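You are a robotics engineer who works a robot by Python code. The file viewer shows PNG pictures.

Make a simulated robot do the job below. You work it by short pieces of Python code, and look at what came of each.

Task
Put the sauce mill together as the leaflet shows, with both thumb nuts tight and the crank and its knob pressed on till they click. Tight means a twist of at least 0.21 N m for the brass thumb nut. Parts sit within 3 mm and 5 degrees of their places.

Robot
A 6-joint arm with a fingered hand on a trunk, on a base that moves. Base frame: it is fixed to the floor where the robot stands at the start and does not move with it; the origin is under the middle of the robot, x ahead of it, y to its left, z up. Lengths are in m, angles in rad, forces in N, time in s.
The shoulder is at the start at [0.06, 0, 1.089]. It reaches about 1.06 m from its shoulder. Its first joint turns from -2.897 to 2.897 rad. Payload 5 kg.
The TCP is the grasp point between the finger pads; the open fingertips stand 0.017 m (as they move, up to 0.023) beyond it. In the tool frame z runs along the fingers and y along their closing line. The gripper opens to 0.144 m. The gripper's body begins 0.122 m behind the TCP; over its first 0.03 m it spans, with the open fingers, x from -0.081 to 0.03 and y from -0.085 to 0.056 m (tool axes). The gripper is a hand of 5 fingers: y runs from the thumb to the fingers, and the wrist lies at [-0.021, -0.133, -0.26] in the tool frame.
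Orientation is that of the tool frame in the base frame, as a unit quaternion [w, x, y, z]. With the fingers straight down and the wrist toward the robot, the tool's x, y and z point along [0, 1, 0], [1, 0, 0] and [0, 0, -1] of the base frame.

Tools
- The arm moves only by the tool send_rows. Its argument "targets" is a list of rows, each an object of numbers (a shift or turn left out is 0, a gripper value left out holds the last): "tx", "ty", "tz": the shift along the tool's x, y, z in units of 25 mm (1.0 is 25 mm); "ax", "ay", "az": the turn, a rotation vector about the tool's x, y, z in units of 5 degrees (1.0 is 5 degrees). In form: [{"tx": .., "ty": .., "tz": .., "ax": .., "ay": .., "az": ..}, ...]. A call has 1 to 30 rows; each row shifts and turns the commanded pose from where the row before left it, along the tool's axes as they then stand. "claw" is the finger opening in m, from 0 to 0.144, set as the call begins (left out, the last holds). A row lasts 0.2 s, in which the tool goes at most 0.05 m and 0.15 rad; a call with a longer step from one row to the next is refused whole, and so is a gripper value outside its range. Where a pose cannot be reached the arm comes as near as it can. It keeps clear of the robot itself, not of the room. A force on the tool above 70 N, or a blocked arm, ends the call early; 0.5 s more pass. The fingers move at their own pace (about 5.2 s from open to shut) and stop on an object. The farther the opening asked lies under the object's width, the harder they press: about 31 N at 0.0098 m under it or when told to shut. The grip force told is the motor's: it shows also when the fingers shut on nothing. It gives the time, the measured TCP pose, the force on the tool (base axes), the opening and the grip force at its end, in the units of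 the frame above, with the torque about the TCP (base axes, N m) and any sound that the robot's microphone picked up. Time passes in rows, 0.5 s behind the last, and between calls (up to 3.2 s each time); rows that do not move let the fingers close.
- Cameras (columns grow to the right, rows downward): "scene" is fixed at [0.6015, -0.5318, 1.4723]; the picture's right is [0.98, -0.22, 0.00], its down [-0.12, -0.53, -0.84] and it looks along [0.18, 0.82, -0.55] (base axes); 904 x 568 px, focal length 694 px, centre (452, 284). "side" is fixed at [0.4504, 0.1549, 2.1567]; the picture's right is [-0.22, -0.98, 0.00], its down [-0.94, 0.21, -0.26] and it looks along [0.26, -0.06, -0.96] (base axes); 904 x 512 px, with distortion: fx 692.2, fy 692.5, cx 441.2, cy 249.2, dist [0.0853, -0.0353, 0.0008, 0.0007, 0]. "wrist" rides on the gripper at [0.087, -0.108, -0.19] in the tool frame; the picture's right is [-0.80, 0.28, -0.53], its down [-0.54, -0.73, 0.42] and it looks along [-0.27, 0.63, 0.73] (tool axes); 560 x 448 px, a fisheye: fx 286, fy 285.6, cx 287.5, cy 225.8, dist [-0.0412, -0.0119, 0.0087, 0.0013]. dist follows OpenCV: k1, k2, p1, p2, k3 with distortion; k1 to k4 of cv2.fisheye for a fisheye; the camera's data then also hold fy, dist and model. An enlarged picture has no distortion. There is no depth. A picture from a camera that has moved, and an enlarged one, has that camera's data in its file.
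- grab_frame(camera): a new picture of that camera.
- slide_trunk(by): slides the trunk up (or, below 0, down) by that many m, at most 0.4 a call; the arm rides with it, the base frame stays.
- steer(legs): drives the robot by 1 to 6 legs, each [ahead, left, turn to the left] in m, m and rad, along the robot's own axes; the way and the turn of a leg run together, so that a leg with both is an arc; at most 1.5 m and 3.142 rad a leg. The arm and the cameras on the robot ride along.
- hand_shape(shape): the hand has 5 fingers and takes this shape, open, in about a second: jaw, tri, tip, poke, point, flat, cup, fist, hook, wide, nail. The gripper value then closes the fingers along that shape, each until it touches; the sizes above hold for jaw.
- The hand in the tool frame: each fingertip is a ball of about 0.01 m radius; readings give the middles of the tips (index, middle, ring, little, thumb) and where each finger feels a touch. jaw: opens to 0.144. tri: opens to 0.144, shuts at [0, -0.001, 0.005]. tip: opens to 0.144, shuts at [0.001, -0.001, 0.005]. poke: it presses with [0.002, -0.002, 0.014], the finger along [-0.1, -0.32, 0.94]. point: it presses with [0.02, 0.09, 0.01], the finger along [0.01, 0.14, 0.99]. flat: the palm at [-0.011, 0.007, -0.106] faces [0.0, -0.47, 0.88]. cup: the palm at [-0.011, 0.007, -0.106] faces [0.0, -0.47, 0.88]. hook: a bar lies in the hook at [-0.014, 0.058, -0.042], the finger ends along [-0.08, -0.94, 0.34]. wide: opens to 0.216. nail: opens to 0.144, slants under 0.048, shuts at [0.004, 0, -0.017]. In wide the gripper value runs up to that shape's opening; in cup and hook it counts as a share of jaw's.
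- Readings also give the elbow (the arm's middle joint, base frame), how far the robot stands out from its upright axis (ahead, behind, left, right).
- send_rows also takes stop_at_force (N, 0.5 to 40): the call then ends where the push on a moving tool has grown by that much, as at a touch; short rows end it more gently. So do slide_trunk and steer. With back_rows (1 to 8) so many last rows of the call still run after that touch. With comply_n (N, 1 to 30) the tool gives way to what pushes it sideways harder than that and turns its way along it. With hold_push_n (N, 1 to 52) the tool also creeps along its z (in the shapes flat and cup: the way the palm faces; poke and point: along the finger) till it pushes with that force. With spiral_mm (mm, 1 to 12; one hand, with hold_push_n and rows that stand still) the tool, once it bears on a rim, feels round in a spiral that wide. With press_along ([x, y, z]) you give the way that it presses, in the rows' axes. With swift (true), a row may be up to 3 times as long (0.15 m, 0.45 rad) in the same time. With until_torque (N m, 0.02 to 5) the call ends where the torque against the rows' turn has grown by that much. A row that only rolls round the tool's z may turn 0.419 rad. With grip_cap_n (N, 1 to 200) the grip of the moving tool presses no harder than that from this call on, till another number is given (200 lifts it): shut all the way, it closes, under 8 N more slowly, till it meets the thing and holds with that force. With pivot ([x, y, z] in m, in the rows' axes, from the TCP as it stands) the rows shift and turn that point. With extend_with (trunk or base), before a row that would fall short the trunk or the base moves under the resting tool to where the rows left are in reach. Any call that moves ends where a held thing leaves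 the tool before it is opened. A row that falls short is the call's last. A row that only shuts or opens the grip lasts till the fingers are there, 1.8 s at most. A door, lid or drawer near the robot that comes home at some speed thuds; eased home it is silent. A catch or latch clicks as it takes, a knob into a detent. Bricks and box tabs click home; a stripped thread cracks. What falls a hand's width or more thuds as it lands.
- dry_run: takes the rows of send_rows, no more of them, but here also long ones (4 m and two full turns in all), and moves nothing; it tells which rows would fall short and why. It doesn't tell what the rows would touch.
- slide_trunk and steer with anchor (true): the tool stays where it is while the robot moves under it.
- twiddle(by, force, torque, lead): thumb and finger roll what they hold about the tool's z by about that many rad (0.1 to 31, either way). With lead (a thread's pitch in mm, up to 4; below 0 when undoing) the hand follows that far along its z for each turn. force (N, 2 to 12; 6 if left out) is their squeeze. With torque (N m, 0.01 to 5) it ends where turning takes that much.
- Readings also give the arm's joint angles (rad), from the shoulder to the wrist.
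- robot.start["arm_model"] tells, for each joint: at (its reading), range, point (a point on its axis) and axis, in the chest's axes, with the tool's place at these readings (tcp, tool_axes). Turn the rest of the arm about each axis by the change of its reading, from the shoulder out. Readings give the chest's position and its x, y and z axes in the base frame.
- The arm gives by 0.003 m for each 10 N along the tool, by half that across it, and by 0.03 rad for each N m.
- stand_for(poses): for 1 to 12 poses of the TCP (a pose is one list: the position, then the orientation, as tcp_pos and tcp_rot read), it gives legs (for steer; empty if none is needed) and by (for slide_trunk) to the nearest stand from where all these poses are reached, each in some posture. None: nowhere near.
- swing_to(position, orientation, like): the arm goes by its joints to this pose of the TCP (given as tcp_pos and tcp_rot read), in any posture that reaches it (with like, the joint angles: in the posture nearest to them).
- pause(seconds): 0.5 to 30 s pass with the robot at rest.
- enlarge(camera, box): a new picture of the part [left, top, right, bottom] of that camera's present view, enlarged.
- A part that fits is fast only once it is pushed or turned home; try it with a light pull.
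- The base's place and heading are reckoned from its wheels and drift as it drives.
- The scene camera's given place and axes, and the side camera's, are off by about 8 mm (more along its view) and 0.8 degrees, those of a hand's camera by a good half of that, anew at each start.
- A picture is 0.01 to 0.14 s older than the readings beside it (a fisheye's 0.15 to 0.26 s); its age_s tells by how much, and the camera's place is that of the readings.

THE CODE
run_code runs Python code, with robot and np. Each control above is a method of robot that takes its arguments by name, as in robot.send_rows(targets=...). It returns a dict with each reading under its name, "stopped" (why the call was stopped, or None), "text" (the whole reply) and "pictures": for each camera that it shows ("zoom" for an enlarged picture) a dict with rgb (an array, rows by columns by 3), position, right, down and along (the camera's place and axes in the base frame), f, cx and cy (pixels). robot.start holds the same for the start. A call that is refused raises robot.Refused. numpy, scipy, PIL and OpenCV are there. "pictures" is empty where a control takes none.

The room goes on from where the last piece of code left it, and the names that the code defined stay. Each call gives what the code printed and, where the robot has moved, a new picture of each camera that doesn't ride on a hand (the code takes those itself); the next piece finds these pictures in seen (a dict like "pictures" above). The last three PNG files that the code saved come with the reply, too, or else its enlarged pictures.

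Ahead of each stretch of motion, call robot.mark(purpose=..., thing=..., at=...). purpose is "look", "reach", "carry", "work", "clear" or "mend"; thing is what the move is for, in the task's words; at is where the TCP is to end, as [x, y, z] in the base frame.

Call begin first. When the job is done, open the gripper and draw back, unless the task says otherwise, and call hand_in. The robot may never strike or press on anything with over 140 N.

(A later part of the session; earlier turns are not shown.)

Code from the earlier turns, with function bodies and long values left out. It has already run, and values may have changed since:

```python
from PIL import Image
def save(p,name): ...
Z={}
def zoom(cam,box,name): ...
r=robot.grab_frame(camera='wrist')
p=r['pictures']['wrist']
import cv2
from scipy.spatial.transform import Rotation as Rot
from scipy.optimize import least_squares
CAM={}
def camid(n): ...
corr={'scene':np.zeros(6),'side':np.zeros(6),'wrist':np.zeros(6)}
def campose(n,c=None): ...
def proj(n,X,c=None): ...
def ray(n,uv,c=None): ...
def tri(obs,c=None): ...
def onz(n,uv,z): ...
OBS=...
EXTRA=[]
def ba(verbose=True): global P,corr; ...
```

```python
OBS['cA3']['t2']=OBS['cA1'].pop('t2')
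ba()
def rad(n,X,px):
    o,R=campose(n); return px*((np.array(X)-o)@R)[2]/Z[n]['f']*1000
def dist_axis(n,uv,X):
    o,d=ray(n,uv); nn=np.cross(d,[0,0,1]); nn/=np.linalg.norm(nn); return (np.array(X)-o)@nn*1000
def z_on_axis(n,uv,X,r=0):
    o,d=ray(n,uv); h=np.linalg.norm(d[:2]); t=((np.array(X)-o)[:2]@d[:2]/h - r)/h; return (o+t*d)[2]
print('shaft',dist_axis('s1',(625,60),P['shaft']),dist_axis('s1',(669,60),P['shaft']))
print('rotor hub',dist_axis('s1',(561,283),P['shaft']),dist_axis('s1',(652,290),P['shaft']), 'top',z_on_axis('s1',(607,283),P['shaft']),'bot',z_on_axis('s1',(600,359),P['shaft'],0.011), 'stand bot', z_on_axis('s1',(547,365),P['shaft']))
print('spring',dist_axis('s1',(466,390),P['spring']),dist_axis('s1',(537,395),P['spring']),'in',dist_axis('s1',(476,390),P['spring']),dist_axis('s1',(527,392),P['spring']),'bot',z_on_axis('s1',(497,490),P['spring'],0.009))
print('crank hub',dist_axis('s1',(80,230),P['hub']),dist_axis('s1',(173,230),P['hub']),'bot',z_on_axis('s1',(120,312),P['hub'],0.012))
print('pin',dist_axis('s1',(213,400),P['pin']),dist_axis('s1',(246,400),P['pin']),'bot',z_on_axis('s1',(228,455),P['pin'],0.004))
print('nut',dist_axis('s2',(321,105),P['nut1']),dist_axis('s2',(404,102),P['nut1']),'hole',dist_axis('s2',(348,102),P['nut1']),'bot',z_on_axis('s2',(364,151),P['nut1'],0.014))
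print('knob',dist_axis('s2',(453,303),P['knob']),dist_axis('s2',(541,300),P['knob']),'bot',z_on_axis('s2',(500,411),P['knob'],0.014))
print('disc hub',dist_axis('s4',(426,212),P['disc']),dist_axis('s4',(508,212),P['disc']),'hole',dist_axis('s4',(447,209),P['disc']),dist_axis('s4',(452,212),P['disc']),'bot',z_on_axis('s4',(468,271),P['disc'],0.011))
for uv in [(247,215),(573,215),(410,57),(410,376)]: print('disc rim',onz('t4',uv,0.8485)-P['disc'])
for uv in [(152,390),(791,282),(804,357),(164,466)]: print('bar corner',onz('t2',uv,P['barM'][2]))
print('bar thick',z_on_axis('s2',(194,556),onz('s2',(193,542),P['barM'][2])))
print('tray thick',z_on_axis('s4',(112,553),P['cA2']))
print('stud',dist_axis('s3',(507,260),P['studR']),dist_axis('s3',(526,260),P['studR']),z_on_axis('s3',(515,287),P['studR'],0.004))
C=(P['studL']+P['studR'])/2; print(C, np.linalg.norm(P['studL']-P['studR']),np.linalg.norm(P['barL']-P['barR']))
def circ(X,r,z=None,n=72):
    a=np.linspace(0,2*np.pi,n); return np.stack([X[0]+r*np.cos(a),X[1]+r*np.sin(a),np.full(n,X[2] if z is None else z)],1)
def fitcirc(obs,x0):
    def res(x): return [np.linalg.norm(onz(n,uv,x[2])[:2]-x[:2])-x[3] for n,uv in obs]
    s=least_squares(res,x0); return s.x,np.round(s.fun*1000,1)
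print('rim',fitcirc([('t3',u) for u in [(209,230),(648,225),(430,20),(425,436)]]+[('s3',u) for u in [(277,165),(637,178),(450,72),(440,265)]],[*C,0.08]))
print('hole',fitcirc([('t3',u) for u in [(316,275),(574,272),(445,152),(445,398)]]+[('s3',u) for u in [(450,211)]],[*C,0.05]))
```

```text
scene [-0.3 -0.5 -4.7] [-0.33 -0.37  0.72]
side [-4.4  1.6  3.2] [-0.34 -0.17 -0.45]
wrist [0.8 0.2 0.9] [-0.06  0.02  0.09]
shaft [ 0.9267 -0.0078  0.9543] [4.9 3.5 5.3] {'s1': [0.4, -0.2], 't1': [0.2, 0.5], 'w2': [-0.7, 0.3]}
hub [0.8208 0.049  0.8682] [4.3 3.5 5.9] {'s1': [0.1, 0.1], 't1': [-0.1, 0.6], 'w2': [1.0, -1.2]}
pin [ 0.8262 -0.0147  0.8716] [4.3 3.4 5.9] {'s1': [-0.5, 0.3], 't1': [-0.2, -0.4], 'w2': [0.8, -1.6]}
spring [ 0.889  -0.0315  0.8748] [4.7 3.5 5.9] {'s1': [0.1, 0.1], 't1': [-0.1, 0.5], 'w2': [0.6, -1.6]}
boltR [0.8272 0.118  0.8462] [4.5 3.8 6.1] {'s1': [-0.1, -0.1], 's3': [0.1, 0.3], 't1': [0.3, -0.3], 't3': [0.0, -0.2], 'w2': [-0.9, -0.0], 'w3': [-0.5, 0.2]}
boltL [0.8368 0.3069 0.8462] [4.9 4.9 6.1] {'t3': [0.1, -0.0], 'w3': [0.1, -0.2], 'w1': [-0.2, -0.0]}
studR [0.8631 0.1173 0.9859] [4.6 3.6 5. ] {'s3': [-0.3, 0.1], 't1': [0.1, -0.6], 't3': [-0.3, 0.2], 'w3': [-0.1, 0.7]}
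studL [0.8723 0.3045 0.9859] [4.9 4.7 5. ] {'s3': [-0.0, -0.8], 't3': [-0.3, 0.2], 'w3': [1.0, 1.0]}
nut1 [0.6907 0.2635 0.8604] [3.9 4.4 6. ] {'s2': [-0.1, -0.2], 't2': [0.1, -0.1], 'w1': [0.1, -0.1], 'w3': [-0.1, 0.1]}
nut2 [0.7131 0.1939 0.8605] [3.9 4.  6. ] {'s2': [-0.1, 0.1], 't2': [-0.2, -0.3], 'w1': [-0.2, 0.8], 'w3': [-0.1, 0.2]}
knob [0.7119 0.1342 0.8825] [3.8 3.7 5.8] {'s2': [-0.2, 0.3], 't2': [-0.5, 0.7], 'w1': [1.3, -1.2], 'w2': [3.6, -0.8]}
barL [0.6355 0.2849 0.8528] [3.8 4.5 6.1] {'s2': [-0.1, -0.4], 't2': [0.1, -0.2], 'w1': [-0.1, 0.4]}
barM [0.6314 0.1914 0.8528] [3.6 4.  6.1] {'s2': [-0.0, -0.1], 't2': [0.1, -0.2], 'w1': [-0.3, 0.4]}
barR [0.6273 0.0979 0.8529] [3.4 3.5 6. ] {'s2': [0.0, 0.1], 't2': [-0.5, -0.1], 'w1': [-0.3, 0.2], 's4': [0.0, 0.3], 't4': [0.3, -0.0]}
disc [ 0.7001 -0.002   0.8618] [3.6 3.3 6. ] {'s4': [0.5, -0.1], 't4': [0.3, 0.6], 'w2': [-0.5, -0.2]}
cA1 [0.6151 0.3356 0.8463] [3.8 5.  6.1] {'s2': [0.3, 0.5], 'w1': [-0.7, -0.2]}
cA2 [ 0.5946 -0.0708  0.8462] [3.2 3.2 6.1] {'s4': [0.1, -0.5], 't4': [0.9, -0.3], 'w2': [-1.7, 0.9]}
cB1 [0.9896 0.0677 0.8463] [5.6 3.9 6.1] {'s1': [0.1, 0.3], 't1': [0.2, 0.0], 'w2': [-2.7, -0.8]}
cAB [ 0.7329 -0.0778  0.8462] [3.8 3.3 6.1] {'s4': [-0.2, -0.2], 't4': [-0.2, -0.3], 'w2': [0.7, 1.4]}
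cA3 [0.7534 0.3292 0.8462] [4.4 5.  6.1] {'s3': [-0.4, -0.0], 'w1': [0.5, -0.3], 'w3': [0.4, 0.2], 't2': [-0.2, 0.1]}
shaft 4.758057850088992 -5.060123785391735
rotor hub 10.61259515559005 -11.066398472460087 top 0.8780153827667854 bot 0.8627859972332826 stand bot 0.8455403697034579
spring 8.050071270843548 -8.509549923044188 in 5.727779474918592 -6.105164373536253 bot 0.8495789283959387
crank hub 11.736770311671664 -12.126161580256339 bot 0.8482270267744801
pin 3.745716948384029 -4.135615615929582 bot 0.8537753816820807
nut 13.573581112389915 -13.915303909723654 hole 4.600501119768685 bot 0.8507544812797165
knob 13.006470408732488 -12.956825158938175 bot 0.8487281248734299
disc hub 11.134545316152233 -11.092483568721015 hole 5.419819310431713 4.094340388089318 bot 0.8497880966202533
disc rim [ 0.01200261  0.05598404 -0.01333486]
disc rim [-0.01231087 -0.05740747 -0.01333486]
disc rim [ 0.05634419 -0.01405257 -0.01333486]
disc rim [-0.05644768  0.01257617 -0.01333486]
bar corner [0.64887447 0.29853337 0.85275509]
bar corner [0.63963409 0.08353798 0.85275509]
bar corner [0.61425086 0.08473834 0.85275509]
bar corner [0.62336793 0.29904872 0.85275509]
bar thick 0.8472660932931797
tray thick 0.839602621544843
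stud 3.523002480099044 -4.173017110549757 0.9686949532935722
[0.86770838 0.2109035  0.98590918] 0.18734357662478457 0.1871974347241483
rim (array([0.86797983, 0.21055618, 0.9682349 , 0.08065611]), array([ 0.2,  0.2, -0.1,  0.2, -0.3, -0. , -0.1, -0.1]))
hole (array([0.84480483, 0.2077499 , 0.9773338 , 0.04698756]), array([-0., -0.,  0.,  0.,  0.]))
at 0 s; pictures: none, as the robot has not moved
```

```python
def Ryaw(deg,tilt=0):
    R0=np.array([[0,1,0],[1,0,0],[0,0,-1.]]).T
    return Rot.from_euler('z',deg,degrees=True).as_matrix()@R0
def quat(R):
    q=Rot.from_matrix(R).as_quat(); return [float(q[3]),float(q[0]),float(q[1]),float(q[2])]
def Rq(q): return Rot.from_quat([q[1],q[2],q[3],q[0]]).as_matrix()
for z in [0.895,0.9,0.905,0.91]:
    print(z,[round(np.linalg.norm(onz('t3',u,z)[:2]-C[:2])*1000,1) for u in [(316,275),(574,272),(445,152),(445,398)]], round(np.linalg.norm(onz('s3',(450,211),z)[:2]-C[:2])*1000,1), [round(np.linalg.norm(onz('t3',u,z)[:2]-C[:2])*1000,1) for u in [(297,275),(596,272),(445,416)]])
Z['s0']=robot.start['pictures']['scene']
poses={'disc':([0.70,0,0.865],0),'bowl':([0.868,0.21,0.92],0),'rotor':([0.927,-0.008,0.94],0),'rotorup':([0.927,-0.008,1.08],0),'bowlup':([0.868,0.21,1.08],0),'studL':([0.872,0.305,1.02],0),'studL2':([0.872,0.305,1.0],25),'bar':([0.63,0.19,0.85],0),'spring':([0.889,-0.03,0.87],0)}
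for k,(p,y) in poses.items():
    print(k,robot.stand_for(poses=[p+quat(Ryaw(y))])['text'])
print(robot.stand_for(poses=[p+quat(Ryaw(y)) for p,y in poses.values()])['text'])
zoom('scene',[80,150,400,330],'sh0')
zoom('side',[440,60,600,160],'tl'); zoom('scene',[680,360,840,470],'sl')
```

```text
0.895 [np.float64(51.6), np.float64(49.3), np.float64(54.9), np.float64(45.7)] 68.9 [np.float64(59.0), np.float64(57.9), np.float64(52.9)]
0.9 [np.float64(50.8), np.float64(49.5), np.float64(53.0), np.float64(47.1)] 61.5 [np.float64(58.2), np.float64(58.1), np.float64(54.3)]
0.905 [np.float64(50.0), np.float64(49.8), np.float64(51.2), np.float64(48.5)] 54.1 [np.float64(57.3), np.float64(58.3), np.float64(55.7)]
0.91 [np.float64(49.2), np.float64(50.1), np.float64(49.4), np.float64(49.9)] 46.7 [np.float64(56.6), np.float64(58.6), np.float64(57.1)]
disc legs: []
by: 0.0
bowl legs: [[0.075, 0.075, 0.0]]
by: 0.0
rotor legs: [[0.15, 0.0, 0.0]]
by: 0.0
rotorup legs: [[0.225, 0.0, 0.0]]
by: 0.0
bowlup legs: [[0.15, 0.0, 0.0]]
by: 0.0
studL legs: [[0.15, 0.075, 0.0]]
by: 0.0
studL2 legs: [[0.15, 0.075, 0.0]]
by: 0.0
bar legs: []
by: 0.0
spring legs: [[0.15, 0.0, 0.0]]
by: 0.0
legs: [[0.15, 0.075, 0.0]]
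by: 0.0
sh0 2.83 times; it has an f, cx and cy of its own 1959.5 1050.9 408.3
tl 5.16 times; it has an f, cx and cy of its own 3571.7 47.7 970.3
sl 5.16 times; it has an f, cx and cy of its own 3581.7 -1138.4 -392.4
at 0 s; pictures: scene, side, sh0.png, tl.png, sl.png
```

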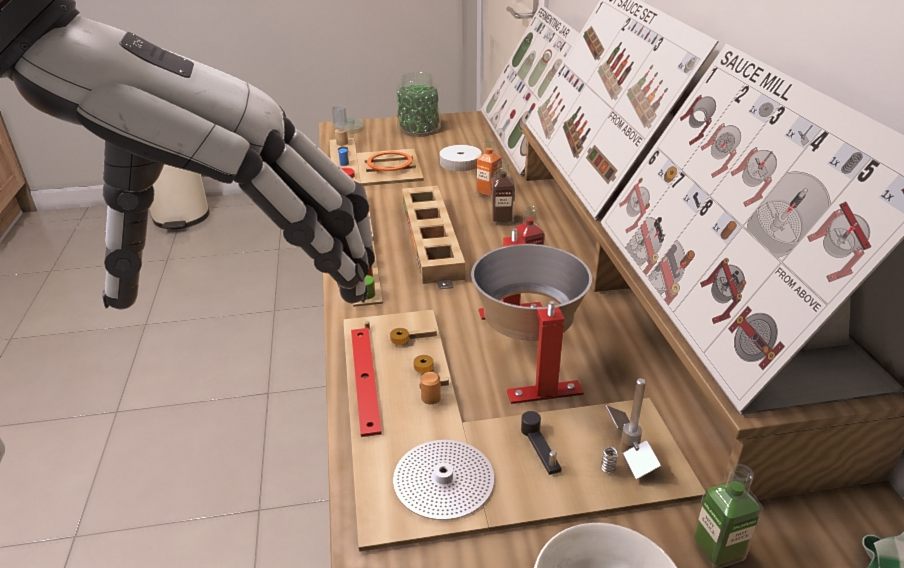

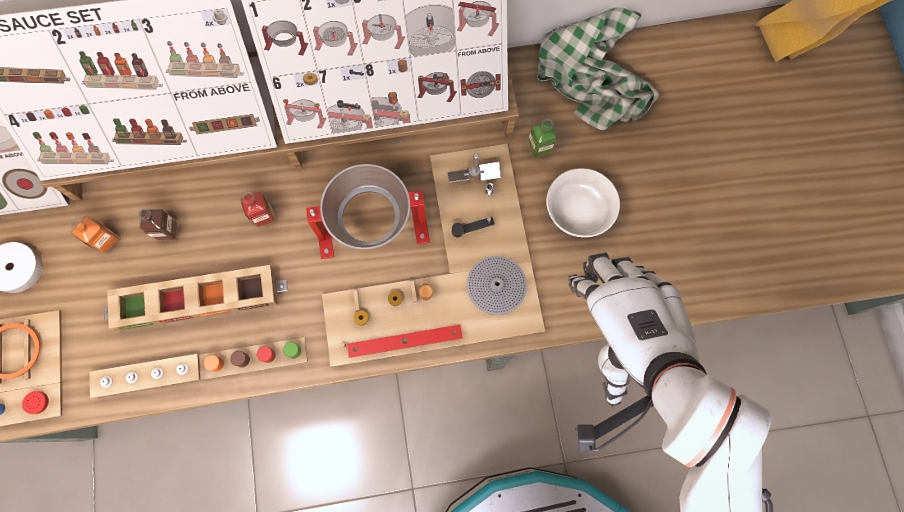

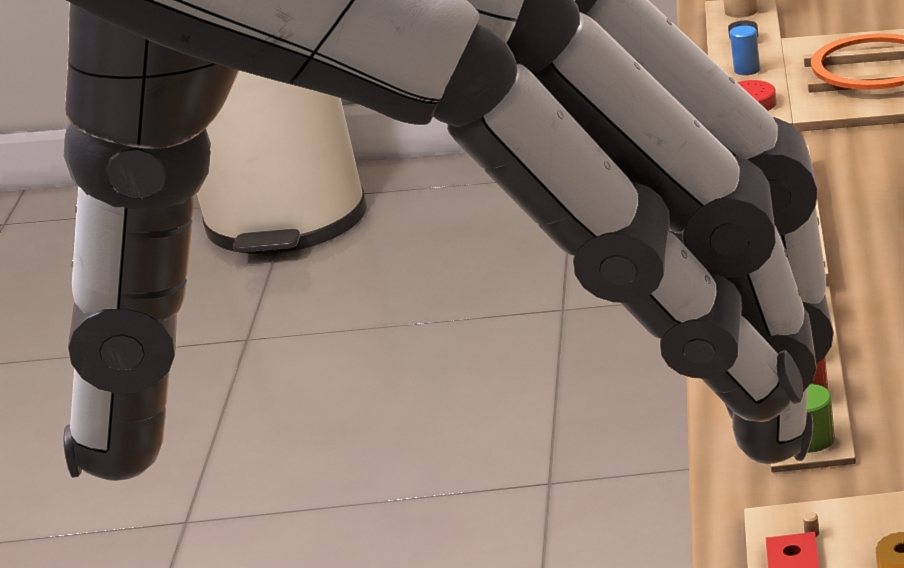

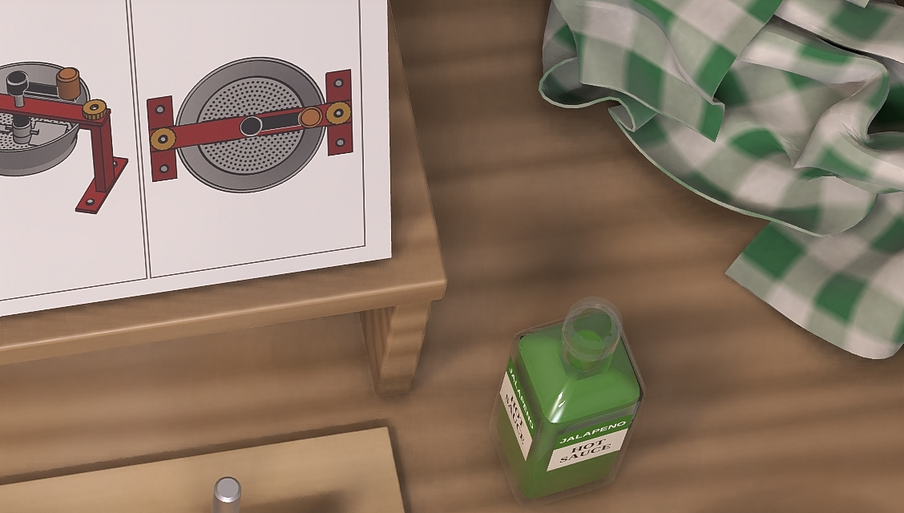

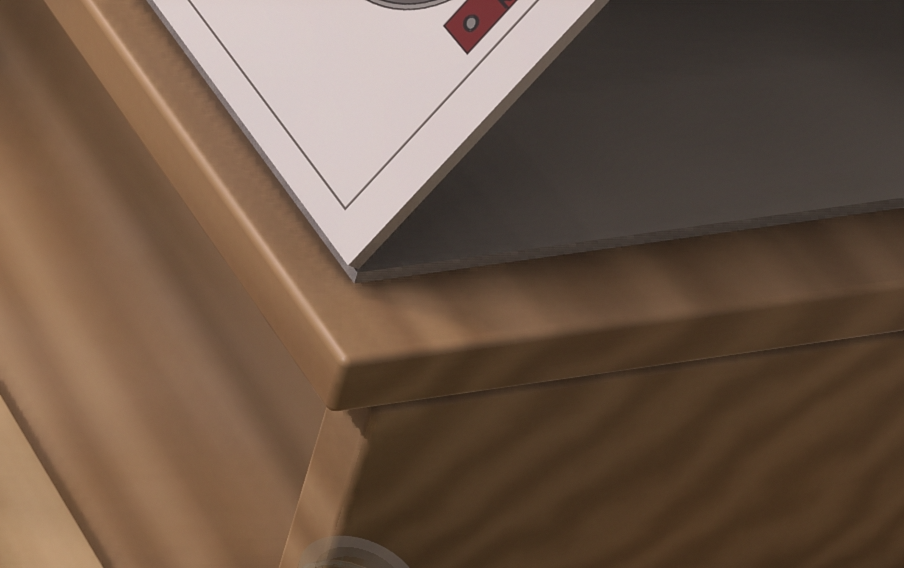

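```python
print('shelf',tri(dict(sl=(345,362),tl=(444,280))),'leaf',tri(dict(sl=(350,266),tl=(391,256))))
AM=robot.start['arm_model']
def fk(q):
    T=np.eye(4)
    for i in range(7):
        a=np.array(AM['axis'][i]); 
        if not a.any(): continue
        p=np.array(AM['point'][i]); R=Rot.from_rotvec(a/np.linalg.norm(a)*(q[i]-AM['at'][i])).as_matrix()
        M=np.eye(4);M[:3,:3]=R;M[:3,3]=p-R@p;T=T@M
    return T[:3,:3]@np.array(AM['tcp'])+T[:3,3],T[:3,:3]@np.array(AM['tool_axes']).T
def ik(p,R,chest,q0=None):
    idx=[0,1,3,4,5,6]; q0=np.array(AM['at'] if q0 is None else q0); rg=np.array(AM['range'])[idx]
    def res(x):
        q=np.zeros(7);q[idx]=x; a,b=fk(q); return np.r_[a+chest-p,0.3*Rot.from_matrix(b@R.T).as_rotvec()]
    s=least_squares(res,q0[idx],bounds=(rg[:,0],rg[:,1])); return np.round(s.x,2),round(np.linalg.norm(s.fun),4)
poses.update(nut1=([0.69,0.263,0.86],0),studR=([0.863,0.117,1.0],0),crank=([0.868,0.21,1.06],0))
for ch in [(0.15,0.075,1.089),(0.18,0.075,1.089)]:
    print(ch)
    for k,(p,y) in poses.items(): print(k,*ik(np.array(p),Ryaw(y),np.array(ch)))
```

```text
shelf [ 0.98847953 -0.10295185  0.95702907] leaf [ 0.99895325 -0.08494039  0.96360941]
(0.15, 0.075, 1.089)
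disc [ 0.26  0.16  2.35  1.49  0.18 -1.79] 0.0
bowl [-0.21  0.44  1.77 -0.51  0.37  0.47] 0.0
rotor [ 0.18  0.55  1.54  0.13  0.49 -0.5 ] 0.0
rotorup [ 0.18  0.44  1.36 -0.06  0.83 -0.48] 0.0
bowlup [-0.21  0.27  1.59 -0.41  0.77  0.14] 0.0
studL [-0.38  0.4   1.56 -0.58  0.71  0.45] 0.0
studL2 [-0.27  0.43  1.57  0.05  0.59 -0.46] 0.0
bar [-0.32  0.05  2.55 -2.01  0.23  2.16] 0.0
spring [ 0.23  0.57  1.71  0.46  0.31 -0.78] 0.0
nut1 [-0.45  0.21  2.3  -1.51  0.31  1.72] 0.0
studR [-0.04  0.29  1.76 -0.19  0.51 -0.05] 0.0
crank [-0.21  0.28  1.62 -0.41  0.71  0.17] 0.0
(0.18, 0.075, 1.089)
disc [ 0.29  0.09  2.43  1.59  0.2  -1.92] 0.0
bowl [-0.23  0.37  1.88 -0.57  0.34  0.56] 0.0
rotor [ 0.19  0.47  1.66  0.19  0.45 -0.54] 0.0
rotorup [ 0.19  0.35  1.48 -0.03  0.79 -0.49] 0.0
bowlup [-0.23  0.19  1.69 -0.42  0.74  0.18] 0.0
studL [-0.4   0.33  1.66 -0.61  0.68  0.51] 0.0
studL2 [-0.29  0.35  1.68  0.05  0.55 -0.43] 0.0
bar [-0.35  0.01  2.57 -1.71  0.24  1.87] 0.0166
spring [ 0.24  0.5   1.82  0.58  0.27 -0.9 ] 0.0
nut1 [-0.48  0.15  2.38 -1.57  0.33  1.8 ] 0.0
studR [-0.04  0.21  1.87 -0.19  0.48 -0.03] 0.0
crank [-0.23  0.2   1.73 -0.42  0.69  0.21] 0.0
at 0 s; pictures: none, as the robot has not moved
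```

```python
for ch in [(0.15,0.085,0.94),(0.14,0.085,0.90)]:
    print(ch)
    for k,(p,y) in poses.items(): print(k,*ik(np.array(p),Ryaw(y),np.array(ch)))
```

```text
(0.15, 0.085, 0.94)
disc [ 0.29 -0.12  2.21  0.27  0.53 -0.73] 0.0
bowl [-0.2   0.27  1.61 -0.39  0.73  0.13] 0.0
rotor [ 0.19  0.44  1.34 -0.05  0.86 -0.51] 0.0
rotorup [ 0.19  0.47  0.94 -0.23  1.29 -0.57] 0.0
bowlup [-0.2   0.26  1.24 -0.46  1.19 -0.09] 0.0
studL [-0.36  0.34  1.28 -0.56  1.08  0.16] 0.0
studL2 [-0.26  0.35  1.32 -0.12  0.99 -0.5 ] 0.0
bar [-0.28 -0.31  2.43 -0.54  0.5   0.48] 0.0
spring [ 0.24  0.39  1.58  0.11  0.65 -0.6 ] 0.0
nut1 [-0.42 -0.09  2.19 -0.69  0.58  0.69] 0.0
studR [-0.02  0.2   1.51 -0.26  0.91 -0.21] 0.0
crank [-0.2   0.25  1.3  -0.45  1.12 -0.07] 0.0
(0.14, 0.085, 0.9)
disc [ 0.28 -0.13  2.12  0.16  0.64 -0.67] 0.0
bowl [-0.19  0.28  1.5  -0.4   0.85  0.06] 0.0
rotor [ 0.19  0.46  1.2  -0.11  0.99 -0.52] 0.0
rotorup [ 0.19  0.59  0.66 -0.31  1.49 -0.62] 0.0
bowlup [-0.19  0.33  1.05 -0.5   1.33 -0.17] 0.0
studL [-0.35  0.38  1.12 -0.58  1.22  0.08] 0.0
studL2 [-0.25  0.39  1.17 -0.17  1.12 -0.53] 0.0
bar [-0.28 -0.34  2.34 -0.49  0.62  0.35] 0.0
spring [ 0.24  0.38  1.49  0.04  0.76 -0.58] 0.0
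nut1 [-0.41 -0.11  2.11 -0.63  0.68  0.55] 0.0
studR [-0.02  0.23  1.38 -0.3   1.04 -0.25] 0.0
crank [-0.19  0.31  1.13 -0.48  1.26 -0.13] 0.0
at 0 s; pictures: none, as the robot has not moved
```

```python
robot.mark(purpose='reach',thing='sieve disc',at=[0.70,0.0,0.865])
r=robot.steer(legs=[[0.15,0.085,0.0]]); print(r['text'])
last=r
def fish(p,X):
    R=np.array([p['right'],p['down'],p['along']]); x=(np.asarray(X)-p['position'])@R.T
    if p.get('model')=='fisheye':
        rr=np.hypot(x[0],x[1]); th=np.arctan2(rr,x[2]); k=p['dist']; td=th*(1+k[0]*th**2+k[1]*th**4+k[2]*th**6+k[3]*th**8)
        return np.array([p['f']*td*x[0]/rr+p['cx'],p['fy']*td*x[1]/rr+p['cy']])
    a,b=x[0]/x[2],x[1]/x[2]; s=1
    if p.get('model')=='radial':
        r2=a*a+b*b; s=1+p['dist'][0]*r2+p['dist'][1]*r2*r2
    return np.array([p['f']*a*s+p['cx'],p['f']*b*s+p['cy']])
ST={}
def look(cam,X,name,half=None):
    p=robot.grab_frame(camera=cam)['pictures'][cam]; H,W=p['rgb'].shape[:2]
    u=fish(p,X); hy=half or H/12; hx=hy*(W/H if cam!='wrist' else 1)
    u=np.array([np.clip(u[0],hx,W-hx),np.clip(u[1],hy,H-hy)])
    r=robot.enlarge(camera=cam,box=[int(round(u[0]-hx)),int(round(u[1]-hy)),int(round(u[0]+hx)),int(round(u[1]+hy))])
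    Z[name]=r['pictures']['zoom']; ST[name]={k:v for k,v in last.items() if k!='pictures'}; save(Z[name],name+'.png'); return Z[name]
look('wrist',(P['nut2']+P['barM'])/2,'w4',60)
look('wrist',[0.80,0.0,0.87],'w5',85)
look('wrist',C-[0,0,0.04],'w6',60)
```

```text
t: 1.8
tcp_pos: [0.682, 0.0086, 1.1993]
tcp_rot: [-0.001, 0.708, 0.706, 0.0]
ft_force: [0.1, -0.4, -0.3]
moment: [0.01, 0.02, 0.01]
grip_width: 0.1438
grip_force: 0.0
shape: jaw
fingertips: [[0.0087, 0.0813, 0.0053], [-0.0156, 0.0818, 0.0055], [-0.0396, 0.0836, 0.0003], [-0.0609, 0.0796, -0.0264], [0.0006, -0.0822, 0.003]]
joint angles: [0.278, -0.276, 0.0, 1.895, -0.075, 1.059, -0.639]
elbow: [0.1515, 0.0998, 1.4388]
trunk travel left (down, up): [-0.498, 0.092]
robot x, y, heading: [0.149, 0.0863, 0.0]
stands out: [0.641, 0.319, 0.319, 0.319]
chest position: [0.1487, 0.0859, 1.0886]
chest axes: [[1.0, -0.0027, -0.0005], [0.0027, 1.0, -0.0003], [0.0005, 0.0003, 1.0]]
at 2 s; pictures: scene, side, w4.png, w5.png, w6.png
```

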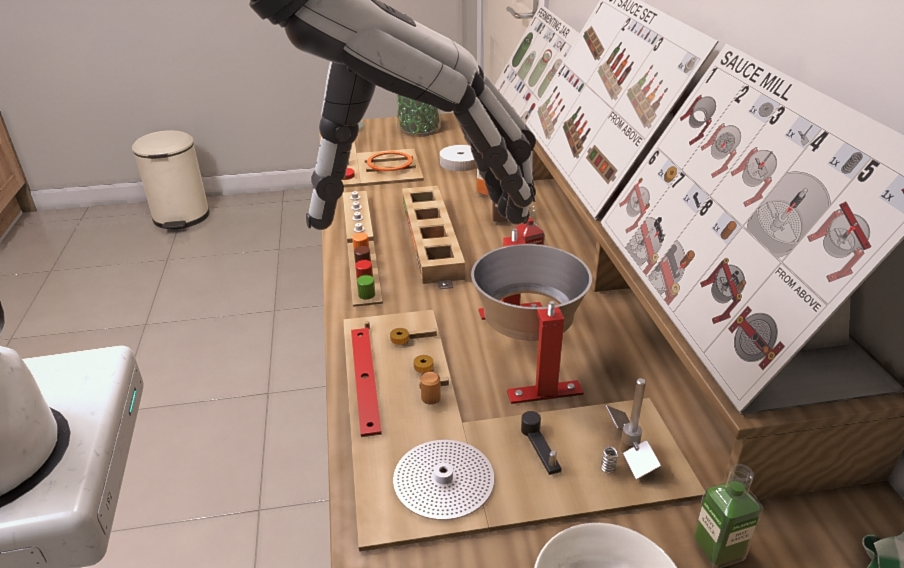

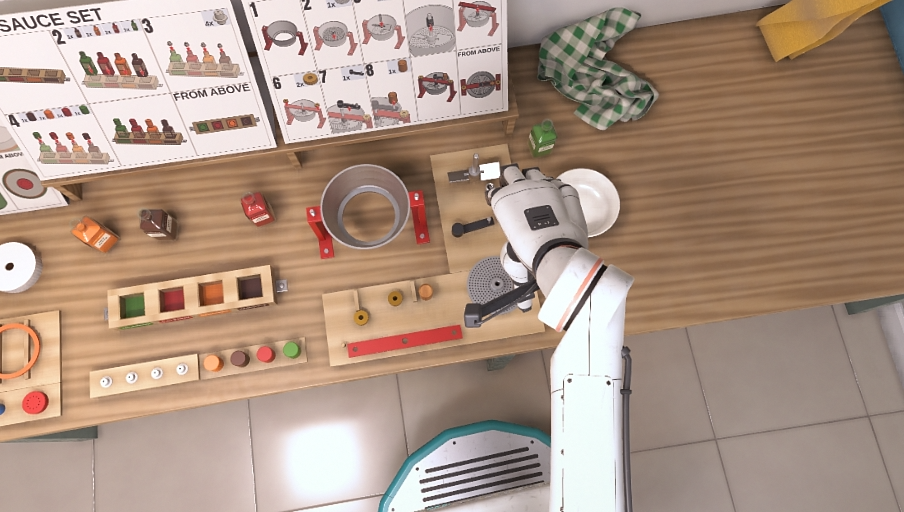

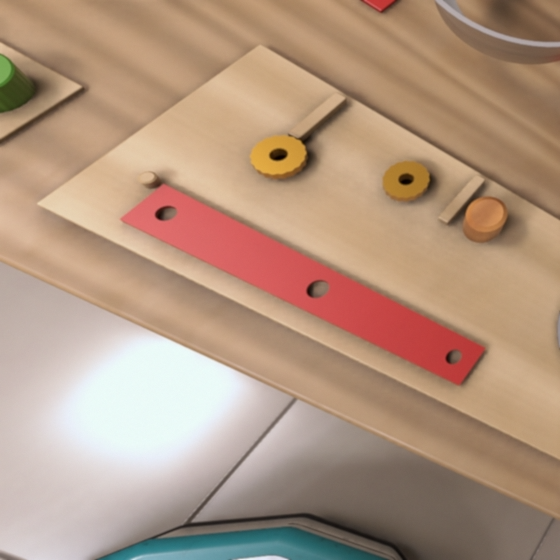

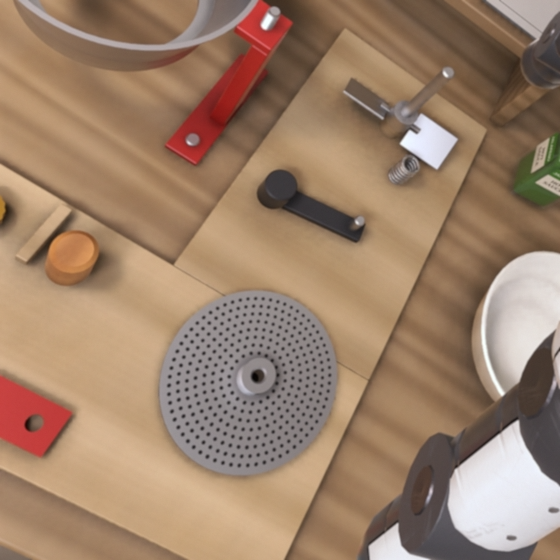

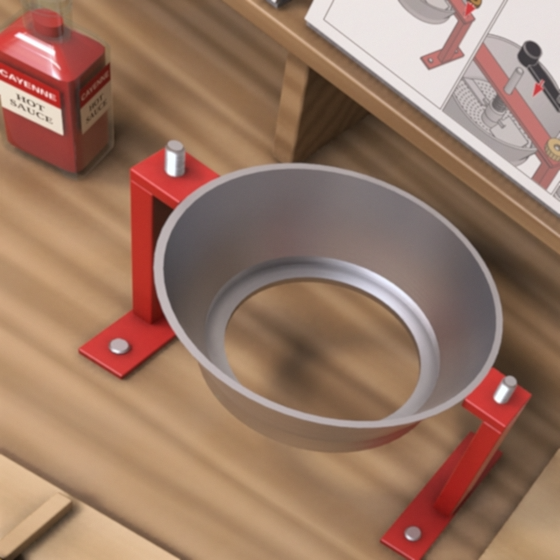

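```python
def add(n,**k):
    for a,uv in k.items(): OBS.setdefault(a,{})[n]=uv
add('w4',barL=(166,213),barM=(317.7,288.5),barR=(453.7,357),nut1=(278.5,154),nut2=(406.5,178.5),cA1=(39,203),cA3=(261,45))
add('w5',barR=(34,423),disc=(257.5,375.5),hub=(281.5,185),pin=(360,220),shaft=(448,72.5),boltR=(192.5,139.5),studR=(274.5,12),cAB=(367,378),cB1=(345,29))
add('w6',studL=(175,145),studR=(510,380.5),boltL=(120,345.5),boltR=(413.5,533))
r=robot.slide_trunk(by=-0.15); print(r['text'])
last=robot.hand_shape(shape='tip'); print(last['text'])
look('wrist',(P['nut2']+P['barM'])/2-[0,0.02,0],'w7',60)
look('wrist',[0.78,0.0,0.87],'w8',100)
look('wrist',C-[0,0,0.04],'w9',70)
```

```text
t: 4.2
tcp_pos: [0.6824, 0.0085, 1.0494]
tcp_rot: [0.0, 0.708, 0.706, 0.0]
ft_force: [0.6, 0.4, -1.0]
moment: [0.02, 0.0, -0.02]
grip_width: 0.1438
grip_force: 0.0
shape: jaw
fingertips: [[0.0087, 0.0813, 0.0053], [-0.0156, 0.0818, 0.0055], [-0.0396, 0.0836, 0.0003], [-0.0609, 0.0796, -0.0264], [0.0006, -0.0822, 0.003]]
joint angles: [0.278, -0.276, 0.0, 1.895, -0.075, 1.059, -0.639]
elbow: [0.152, 0.103, 1.2876]
trunk travel left (down, up): [-0.348, 0.242]
robot x, y, heading: [0.149, 0.0864, 0.0]
stands out: [0.641, 0.319, 0.319, 0.319]
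chest position: [0.1496, 0.0855, 0.9394]
chest axes: [[1.0, -0.0027, -0.0004], [0.0027, 1.0, -0.0002], [0.0004, 0.0002, 1.0]]
t: 5.1
tcp_pos: [0.6821, 0.0084, 1.0492]
tcp_rot: [0.001, 0.708, 0.706, 0.0]
ft_force: [0.2, 0.2, -0.2]
moment: [-0.04, -0.01, 0.01]
grip_width: 0.1398
grip_force: 0.2
shape: tip
fingertips: [[-0.0007, 0.0758, 0.0053], [-0.0128, -0.0041, -0.0653], [-0.0363, -0.0105, -0.0748], [-0.0519, -0.0123, -0.0806], [0.0006, -0.0822, 0.003]]
joint angles: [0.278, -0.278, 0.0, 1.897, -0.075, 1.058, -0.637]
elbow: [0.152, 0.103, 1.2876]
trunk travel left (down, up): [-0.348, 0.242]
robot x, y, heading: [0.149, 0.0864, 0.0]
stands out: [0.623, 0.319, 0.319, 0.319]
chest position: [0.1495, 0.0855, 0.9394]
chest axes: [[1.0, -0.0027, -0.0004], [0.0027, 1.0, -0.0002], [0.0004, 0.0002, 1.0]]
at 5 s; pictures: scene, side, w7.png, w8.png, w9.png
```

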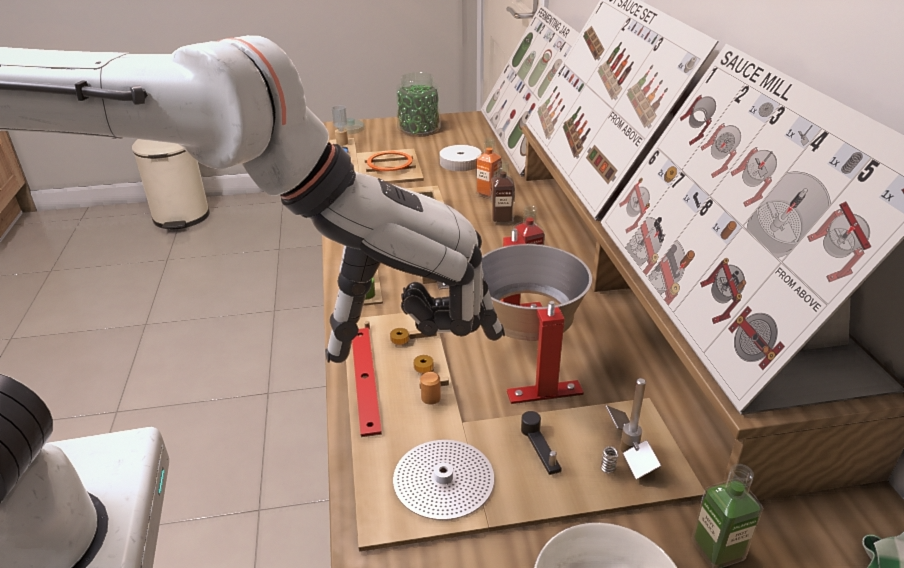

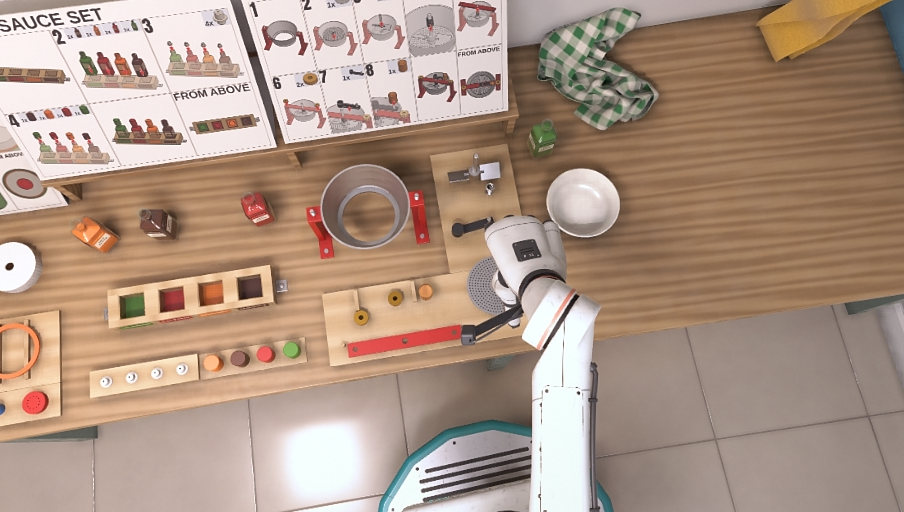

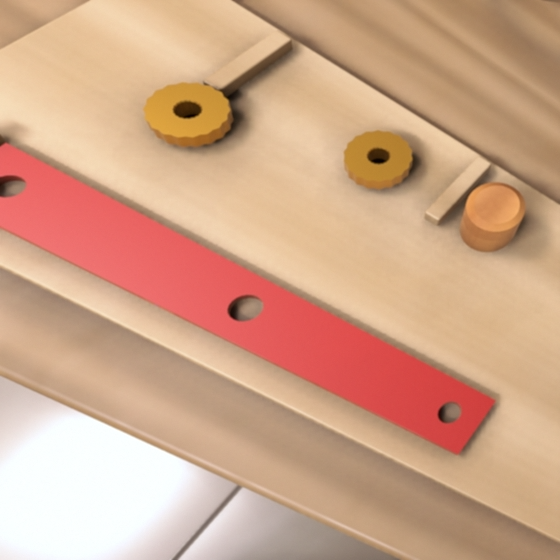

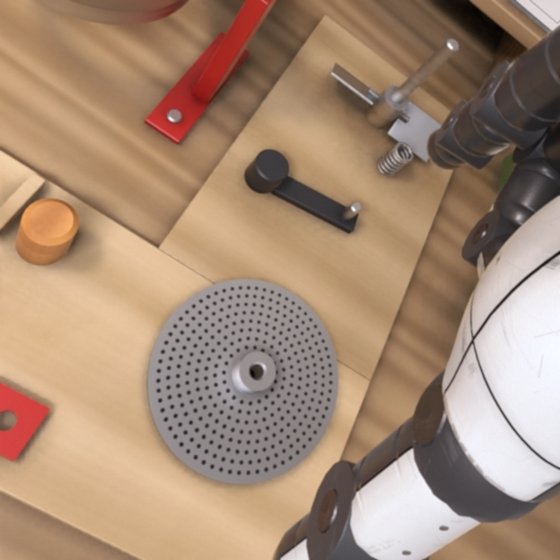

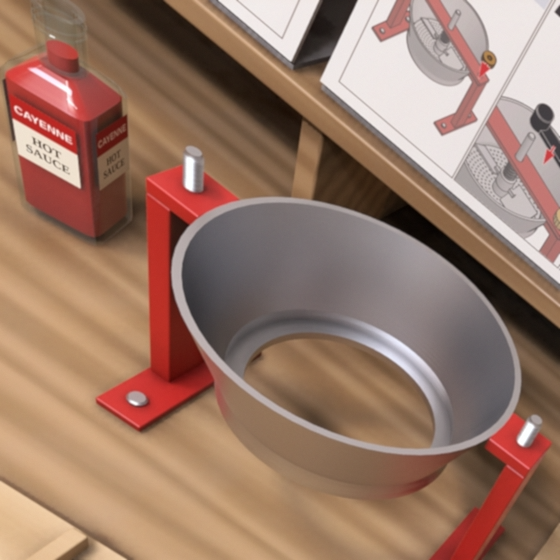

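```python
add('w7',barM=(246,308),barR=(449.7,412.3),nut1=(187,109),nut2=(378.5,155.3))
add('w8',disc=(256.5,371.5),hub=(271.5,164.5),pin=(356.5,206.5),shaft=(452.5,45),boltR=(174.5,115.5),cAB=(368,379),cB1=(324,16))
add('w9',studL=(193,151),studR=(536,420),boltL=(137,397.5))
stc={}
def stat(n): return ST[n]['t'] if n in ST else 0.0
def campose(n,c=None):
    p=Z[n]; cc=(c or corr); c=cc[camid(n)].copy()
    if camid(n)=='wrist': c=c+cc.get(stat(n),0)
    if '_R' not in p:
        R=np.array([p['right'],p['down'],p['along']]).T; u,_,vt=np.linalg.svd(R); p['_R']=u@vt
    R=p['_R']
    return np.array(p['position'])+R@c[:3], R@Rot.from_rotvec(c[3:]).as_matrix()
LEVEL=[('barL','barR'),('barL','barM'),('cA1','cA2'),('cA1','cB1'),('cA1','cAB'),('cA1','cA3'),('studL','studR'),('boltL','boltR'),('nut1','nut2')]
def ba(verbose=True):
    global corr,P
    names=[k for k in OBS if len(OBS[k])>1]; X0=np.array([tri(OBS[k]) for k in names])
    keys=['scene','side','wrist']+sorted({stat(n) for k in names for n in OBS[k] if camid(n)=='wrist'}); m=6*len(keys)
    def unpack(x): return dict(zip(keys,x[:m].reshape(-1,6))), dict(zip(names,x[m:].reshape(-1,3)))
    def res(x):
        c,Pp=unpack(x); r=[]; cp={}
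        for k in names:
            for n,uv in OBS[k].items():
                if n not in cp: cp[n]=campose(n,c)
                o,R=cp[n]; p=Z[n]; xx=(Pp[k]-o)@R
                r+=[(p['f']*xx[0]/xx[2]+p['cx']-uv[0])/0.7,(p['f']*xx[1]/xx[2]+p['cy']-uv[1])/0.7]
        for k,s in (('scene',1.1),('side',1.1),('wrist',.55)):
            r+=list(c[k][:3]/(np.array([.005,.005,.008])*s))+list(c[k][3:]/(0.008*s))
        for k in keys[3:]:
            r+=list(c[k][:3]/(0.003 if k==0 else 0.0004))+list(c[k][3:]/(0.005 if k==0 else 0.0012))
        for a,b in LEVEL: r.append((Pp[a][2]-Pp[b][2])/0.0003)
        for f in EXTRA: r+=list(f(c,Pp))
        return np.array(r)
    s=least_squares(res,np.r_[np.concatenate([corr.get(k,np.zeros(6)) for k in keys]),X0.ravel()],loss='soft_l1',f_scale=2,x_scale=0.01)
    corr,P=unpack(s.x)
    cov=np.linalg.inv(s.jac.T@s.jac); sd=np.sqrt(np.diag(cov))[m:].reshape(-1,3)
    if verbose:
        for k in corr: print(k,np.round(corr[k][:3]*1000,1),np.round(np.degrees(corr[k][3:]),2))
        for i,k in enumerate(names): print(k,np.round(P[k],4),np.round(sd[i]*1000,1),'maxres',max((round(float(np.abs(proj(n,P[k])-uv).max()),1),n) for n,uv in OBS[k].items()))
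        for f in EXTRA: print('extra',np.round(f(corr,P),1))
ba()
def tips(r=None):
    r=r or last; return np.array(r['tcp_pos'])+np.array(r['fingertips'])@Rq(r['tcp_rot']).T
def over(n,curves=(),balls=(),pts=(),out=None):
    im=Z[n]['rgb'].copy(); 
    for c in curves: cv2.polylines(im,[np.round(proj(n,c)*16).astype(np.int32)],False,(0,255,0),1,cv2.LINE_AA,4)
    for X,r in balls:
        o,R=campose(n); d=X-o; L=np.linalg.norm(d); d/=L; a=np.cross(d,[0,0,1]);a/=np.linalg.norm(a);b=np.cross(d,a); t=np.linspace(0,2*np.pi,60)[:,None]
        cv2.polylines(im,[np.round(proj(n,X+r*(a*np.cos(t)+b*np.sin(t)))*16).astype(np.int32)],False,(0,255,255),1,cv2.LINE_AA,4)
    for X in pts: cv2.drawMarker(im,tuple(int(round(v)) for v in proj(n,X)),(255,255,0),cv2.MARKER_CROSS,8,1)
    Image.fromarray(im).save(out or n+'.png')
T=tips()
look('scene',T[4],'s5'); over('s5',balls=[(T[4],0.01)])
look('scene',T[0],'s6'); over('s6',balls=[(T[0],0.009)])
look('wrist',T[0],'w10'); over('w10',balls=[(T[0],0.009)])
print(last['tcp_pos'],last['tcp_rot'],Z['w10']['position'],Z['w9']['position'])
```

```text
scene [ 0.5  1.3 -8.2] [-0.36 -0.29  0.78]
side [-8.2 -0.   2.2] [-0.34  0.12 -0.37]
wrist [ 0.6  0.7 -0.2] [-0.04  0.14 -0.03]
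0.0 [ 1.5 -0.1  1.4] [-0.13  0.04  0.16]
1.8 [0.1 0.1 0.1] [ 0.01  0.03 -0.06]
5.1 [-0.1 -0.1 -0.1] [-0.01 -0.02  0.05]
shaft [ 0.9281 -0.0115  0.9535] [3.2 3.  3.5] maxres (0.9, 'w2')
hub [0.822  0.0454 0.8675] [3.  2.9 3.7] maxres (1.1, 'w2')
pin [ 0.8273 -0.0185  0.871 ] [3.  2.9 3.7] maxres (1.5, 'w2')
spring [ 0.8902 -0.0354  0.874 ] [3.1 3.  3.7] maxres (1.5, 'w2')
boltR [0.8285 0.1144 0.8454] [3.1 2.9 3.8] maxres (0.8, 'w2')
boltL [0.8384 0.3035 0.8453] [3.3 3.2 3.8] maxres (0.3, 't3')
studR [0.8648 0.1144 0.9851] [3.1 2.9 3.4] maxres (1.1, 'w6')
studL [0.8742 0.3018 0.985 ] [3.3 3.1 3.5] maxres (1.1, 's3')
nut1 [0.6922 0.2606 0.8595] [3.1 3.  3.8] maxres (0.3, 'w4')
nut2 [0.7145 0.1909 0.8596] [3.  2.9 3.7] maxres (0.8, 'w1')
knob [0.7131 0.1312 0.8814] [2.9 2.8 3.7] maxres (3.4, 'w2')
barL [0.6369 0.2822 0.8518] [3.1 3.  3.8] maxres (0.4, 'w1')
barM [0.6326 0.1885 0.8518] [3.  2.8 3.8] maxres (0.5, 'w7')
barR [0.6283 0.0948 0.852 ] [2.9 2.8 3.8] maxres (0.5, 'w4')
disc [ 0.701  -0.0053  0.8609] [2.9 2.8 3.7] maxres (1.1, 'w8')
cA1 [0.6166 0.3328 0.8454] [3.1 3.1 3.8] maxres (0.6, 'w1')
cA2 [ 0.5952 -0.0741  0.8453] [2.8 2.8 3.8] maxres (1.4, 'w2')
cB1 [0.9911 0.0637 0.8455] [3.4 3.2 3.8] maxres (2.8, 'w2')
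cAB [ 0.734  -0.0813  0.8452] [2.9 2.9 3.8] maxres (2.4, 'w5')
cA3 [0.7549 0.326  0.8454] [3.2 3.2 3.8] maxres (0.6, 'w4')
[0.6821, 0.0084, 1.0492] [0.001, 0.708, 0.706, 0.0] [0.575  0.0966 1.2384] [0.575  0.0966 1.2384]
at 5 s; pictures: s5.png, s6.png, w10.png
```

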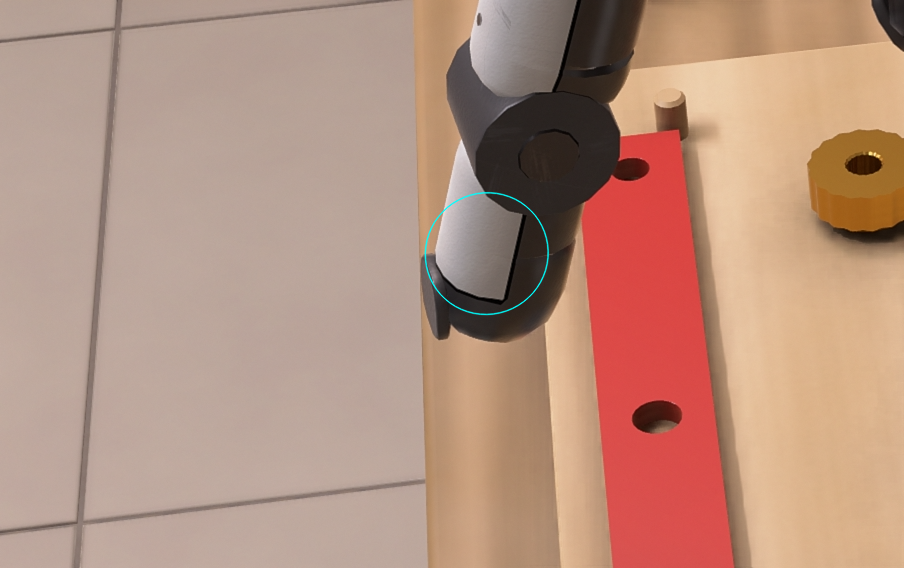

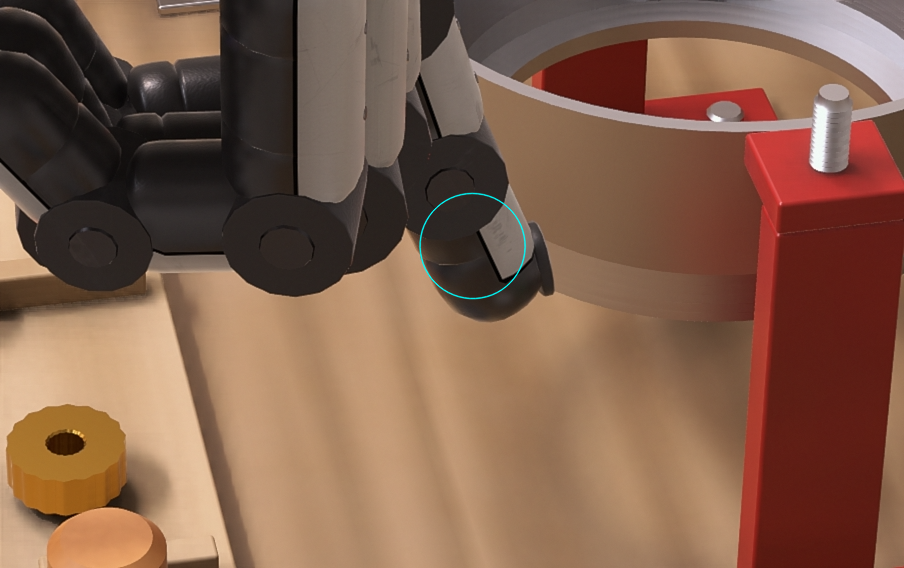

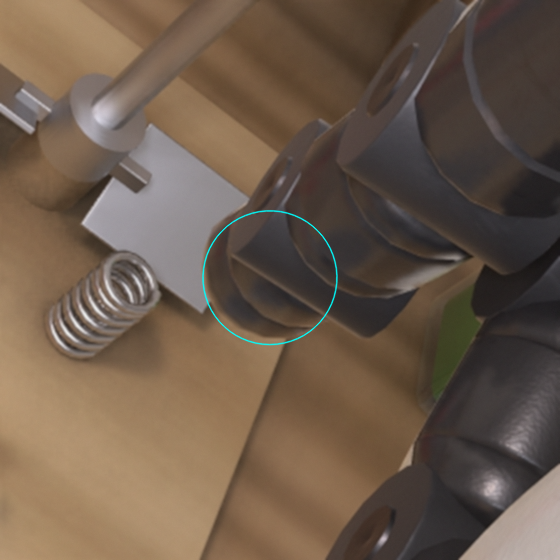

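```python
KNOWN=[('s5',T[4].copy(),(499,278),3),('s6',T[0].copy(),(489,265),3),('w10',T[0].copy(),(274,269),4)]
EXTRA[:]=[lambda c,Pp: np.concatenate([(proj(n,X,c)-uv)/s for n,X,uv,s in KNOWN])]
ba()
def cur(): return np.array(last['tcp_pos']),Rq(last['tcp_rot'])
def brief(r):
    t=r['text'].split('\n'); print(' | '.join(l for l in t if not l.startswith(('elbow','trunk travel','robot x','stands out','chest','shape','fingertips'))), '| tips',r['fingertips'][0],r['fingertips'][4],'| stopped:',r['stopped'])
def rows_from(poses,p0=None,R0=None):
    p,R=cur() if p0 is None else (p0,R0); out=[]
    for q,S in poses:
        d=R.T@(np.array(q)-p)/0.025; a=np.degrees(Rot.from_matrix(R.T@S).as_rotvec())/5
        out.append(dict(tx=float(d[0]),ty=float(d[1]),tz=float(d[2]),ax=float(a[0]),ay=float(a[1]),az=float(a[2]))); p,R=np.array(q),S
    return out
def path(wps,R1=None,step=0.03,blend=0.03,n=None,rot_span=(0,1)):
    p0,R0=cur(); R1=R0 if R1 is None else R1
    W=[p0]+[np.array(w,float) for w in wps]; pts=[W[0]]
    for i in range(1,len(W)-1):
        a,b,c=W[i-1:i+2]; la,lc=np.linalg.norm(a-b),np.linalg.norm(c-b); d=min(blend,la/2,lc/2)
        s,e=b+(a-b)/la*d,b+(c-b)/lc*d
        for t in np.linspace(0,1,12): pts.append((1-t)**2*s+2*t*(1-t)*b+t*t*e)
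    pts.append(W[-1]); pts=np.array(pts); L=np.r_[0,np.cumsum(np.linalg.norm(np.diff(pts,axis=0),axis=1))]
    rv=Rot.from_matrix(R0.T@R1).as_rotvec()
    n=n or int(min(30,max(1,np.ceil(L[-1]/step)+(2 if L[-1]>step else 0),np.ceil(np.linalg.norm(rv)/0.09/(rot_span[1]-rot_span[0])))))
    w=np.minimum(np.minimum(np.arange(1,n+1),np.arange(n,0,-1)),3.); u=np.cumsum(w)/w.sum()
    return [(np.array([np.interp(t*L[-1],L,pts[:,k]) for k in range(3)]),R0@Rot.from_rotvec(rv*np.clip((t-rot_span[0])/(rot_span[1]-rot_span[0]),0,1)).as_matrix()) for t in u]
def send(rows,**k):
    global last
    last=robot.send_rows(targets=rows,**k); brief(last); return last
def go(wps,R1=None,step=0.03,blend=0.03,n=None,rot_span=(0,1),still=0,**k):
    return send(rows_from(path(wps,R1,step,blend,n,rot_span))+[{}]*still,**k)
```

```text
scene [-2.7 -2.2 -4.9] [-0.38 -0.25  0.87]
side [-8.4  1.4  4.8] [-0.37  0.1  -0.28]
wrist [-0.2  1.  -2.8] [-0.02  0.16  0.07]
0.0 [ 1.1 -1.1  2.1] [-0.17  0.03  0.14]
1.8 [0.1 0.2 0.2] [-0.01  0.03 -0.07]
5.1 [-0.1 -0.2 -0.3] [ 0.02 -0.02  0.07]
shaft [ 0.9243 -0.0098  0.9571] [0.9 0.8 0.8] maxres (0.9, 'w2')
hub [0.8188 0.0469 0.8715] [0.7 0.7 0.9] maxres (1.2, 'w2')
pin [ 0.8241 -0.0166  0.875 ] [0.7 0.7 0.9] maxres (1.5, 'w2')
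spring [ 0.8866 -0.0335  0.878 ] [0.8 0.8 0.9] maxres (1.5, 'w2')
boltR [0.8255 0.1156 0.8495] [0.8 0.8 1. ] maxres (0.7, 'w2')
boltL [0.8356 0.3037 0.8495] [1.3 1.3 1. ] maxres (0.2, 'w6')
studR [0.8615 0.1154 0.9885] [0.8 0.8 0.7] maxres (1.0, 'w6')
studL [0.8712 0.3019 0.9884] [1.2 1.2 0.7] maxres (1.2, 's3')
nut1 [0.6901 0.2612 0.8637] [1.  1.1 1. ] maxres (0.3, 'w4')
nut2 [0.7121 0.1918 0.8638] [0.8 0.9 1. ] maxres (0.8, 'w1')
knob [0.7107 0.1325 0.8855] [0.7 0.8 0.9] maxres (3.4, 'w2')
barL [0.6351 0.2827 0.8561] [1.  1.2 1. ] maxres (0.4, 'w1')
barM [0.6307 0.1895 0.8561] [0.8 1.  1. ] maxres (0.7, 'w7')
barR [0.6263 0.0964 0.8563] [0.6 0.8 0.9] maxres (0.5, 'w4')
disc [ 0.6984 -0.0033  0.8651] [0.5 0.6 0.9] maxres (1.2, 'w8')
cA1 [0.615  0.3332 0.8496] [1.2 1.4 1. ] maxres (0.8, 'w1')
cA2 [ 0.5932 -0.0715  0.8496] [0.6 0.8 1. ] maxres (1.5, 'w2')
cB1 [0.9871 0.0649 0.8496] [1.2 1.  1. ] maxres (2.8, 'w2')
cAB [ 0.7312 -0.0788  0.8494] [0.6 0.6 1. ] maxres (2.3, 'w5')
cA3 [0.7526 0.3262 0.8496] [1.2 1.3 1. ] maxres (0.5, 'w4')
extra [ 0.5 -1.   0.2 -0.1 -0.4  1.9]
at 5 s; pictures: none, as the robot has not moved
```

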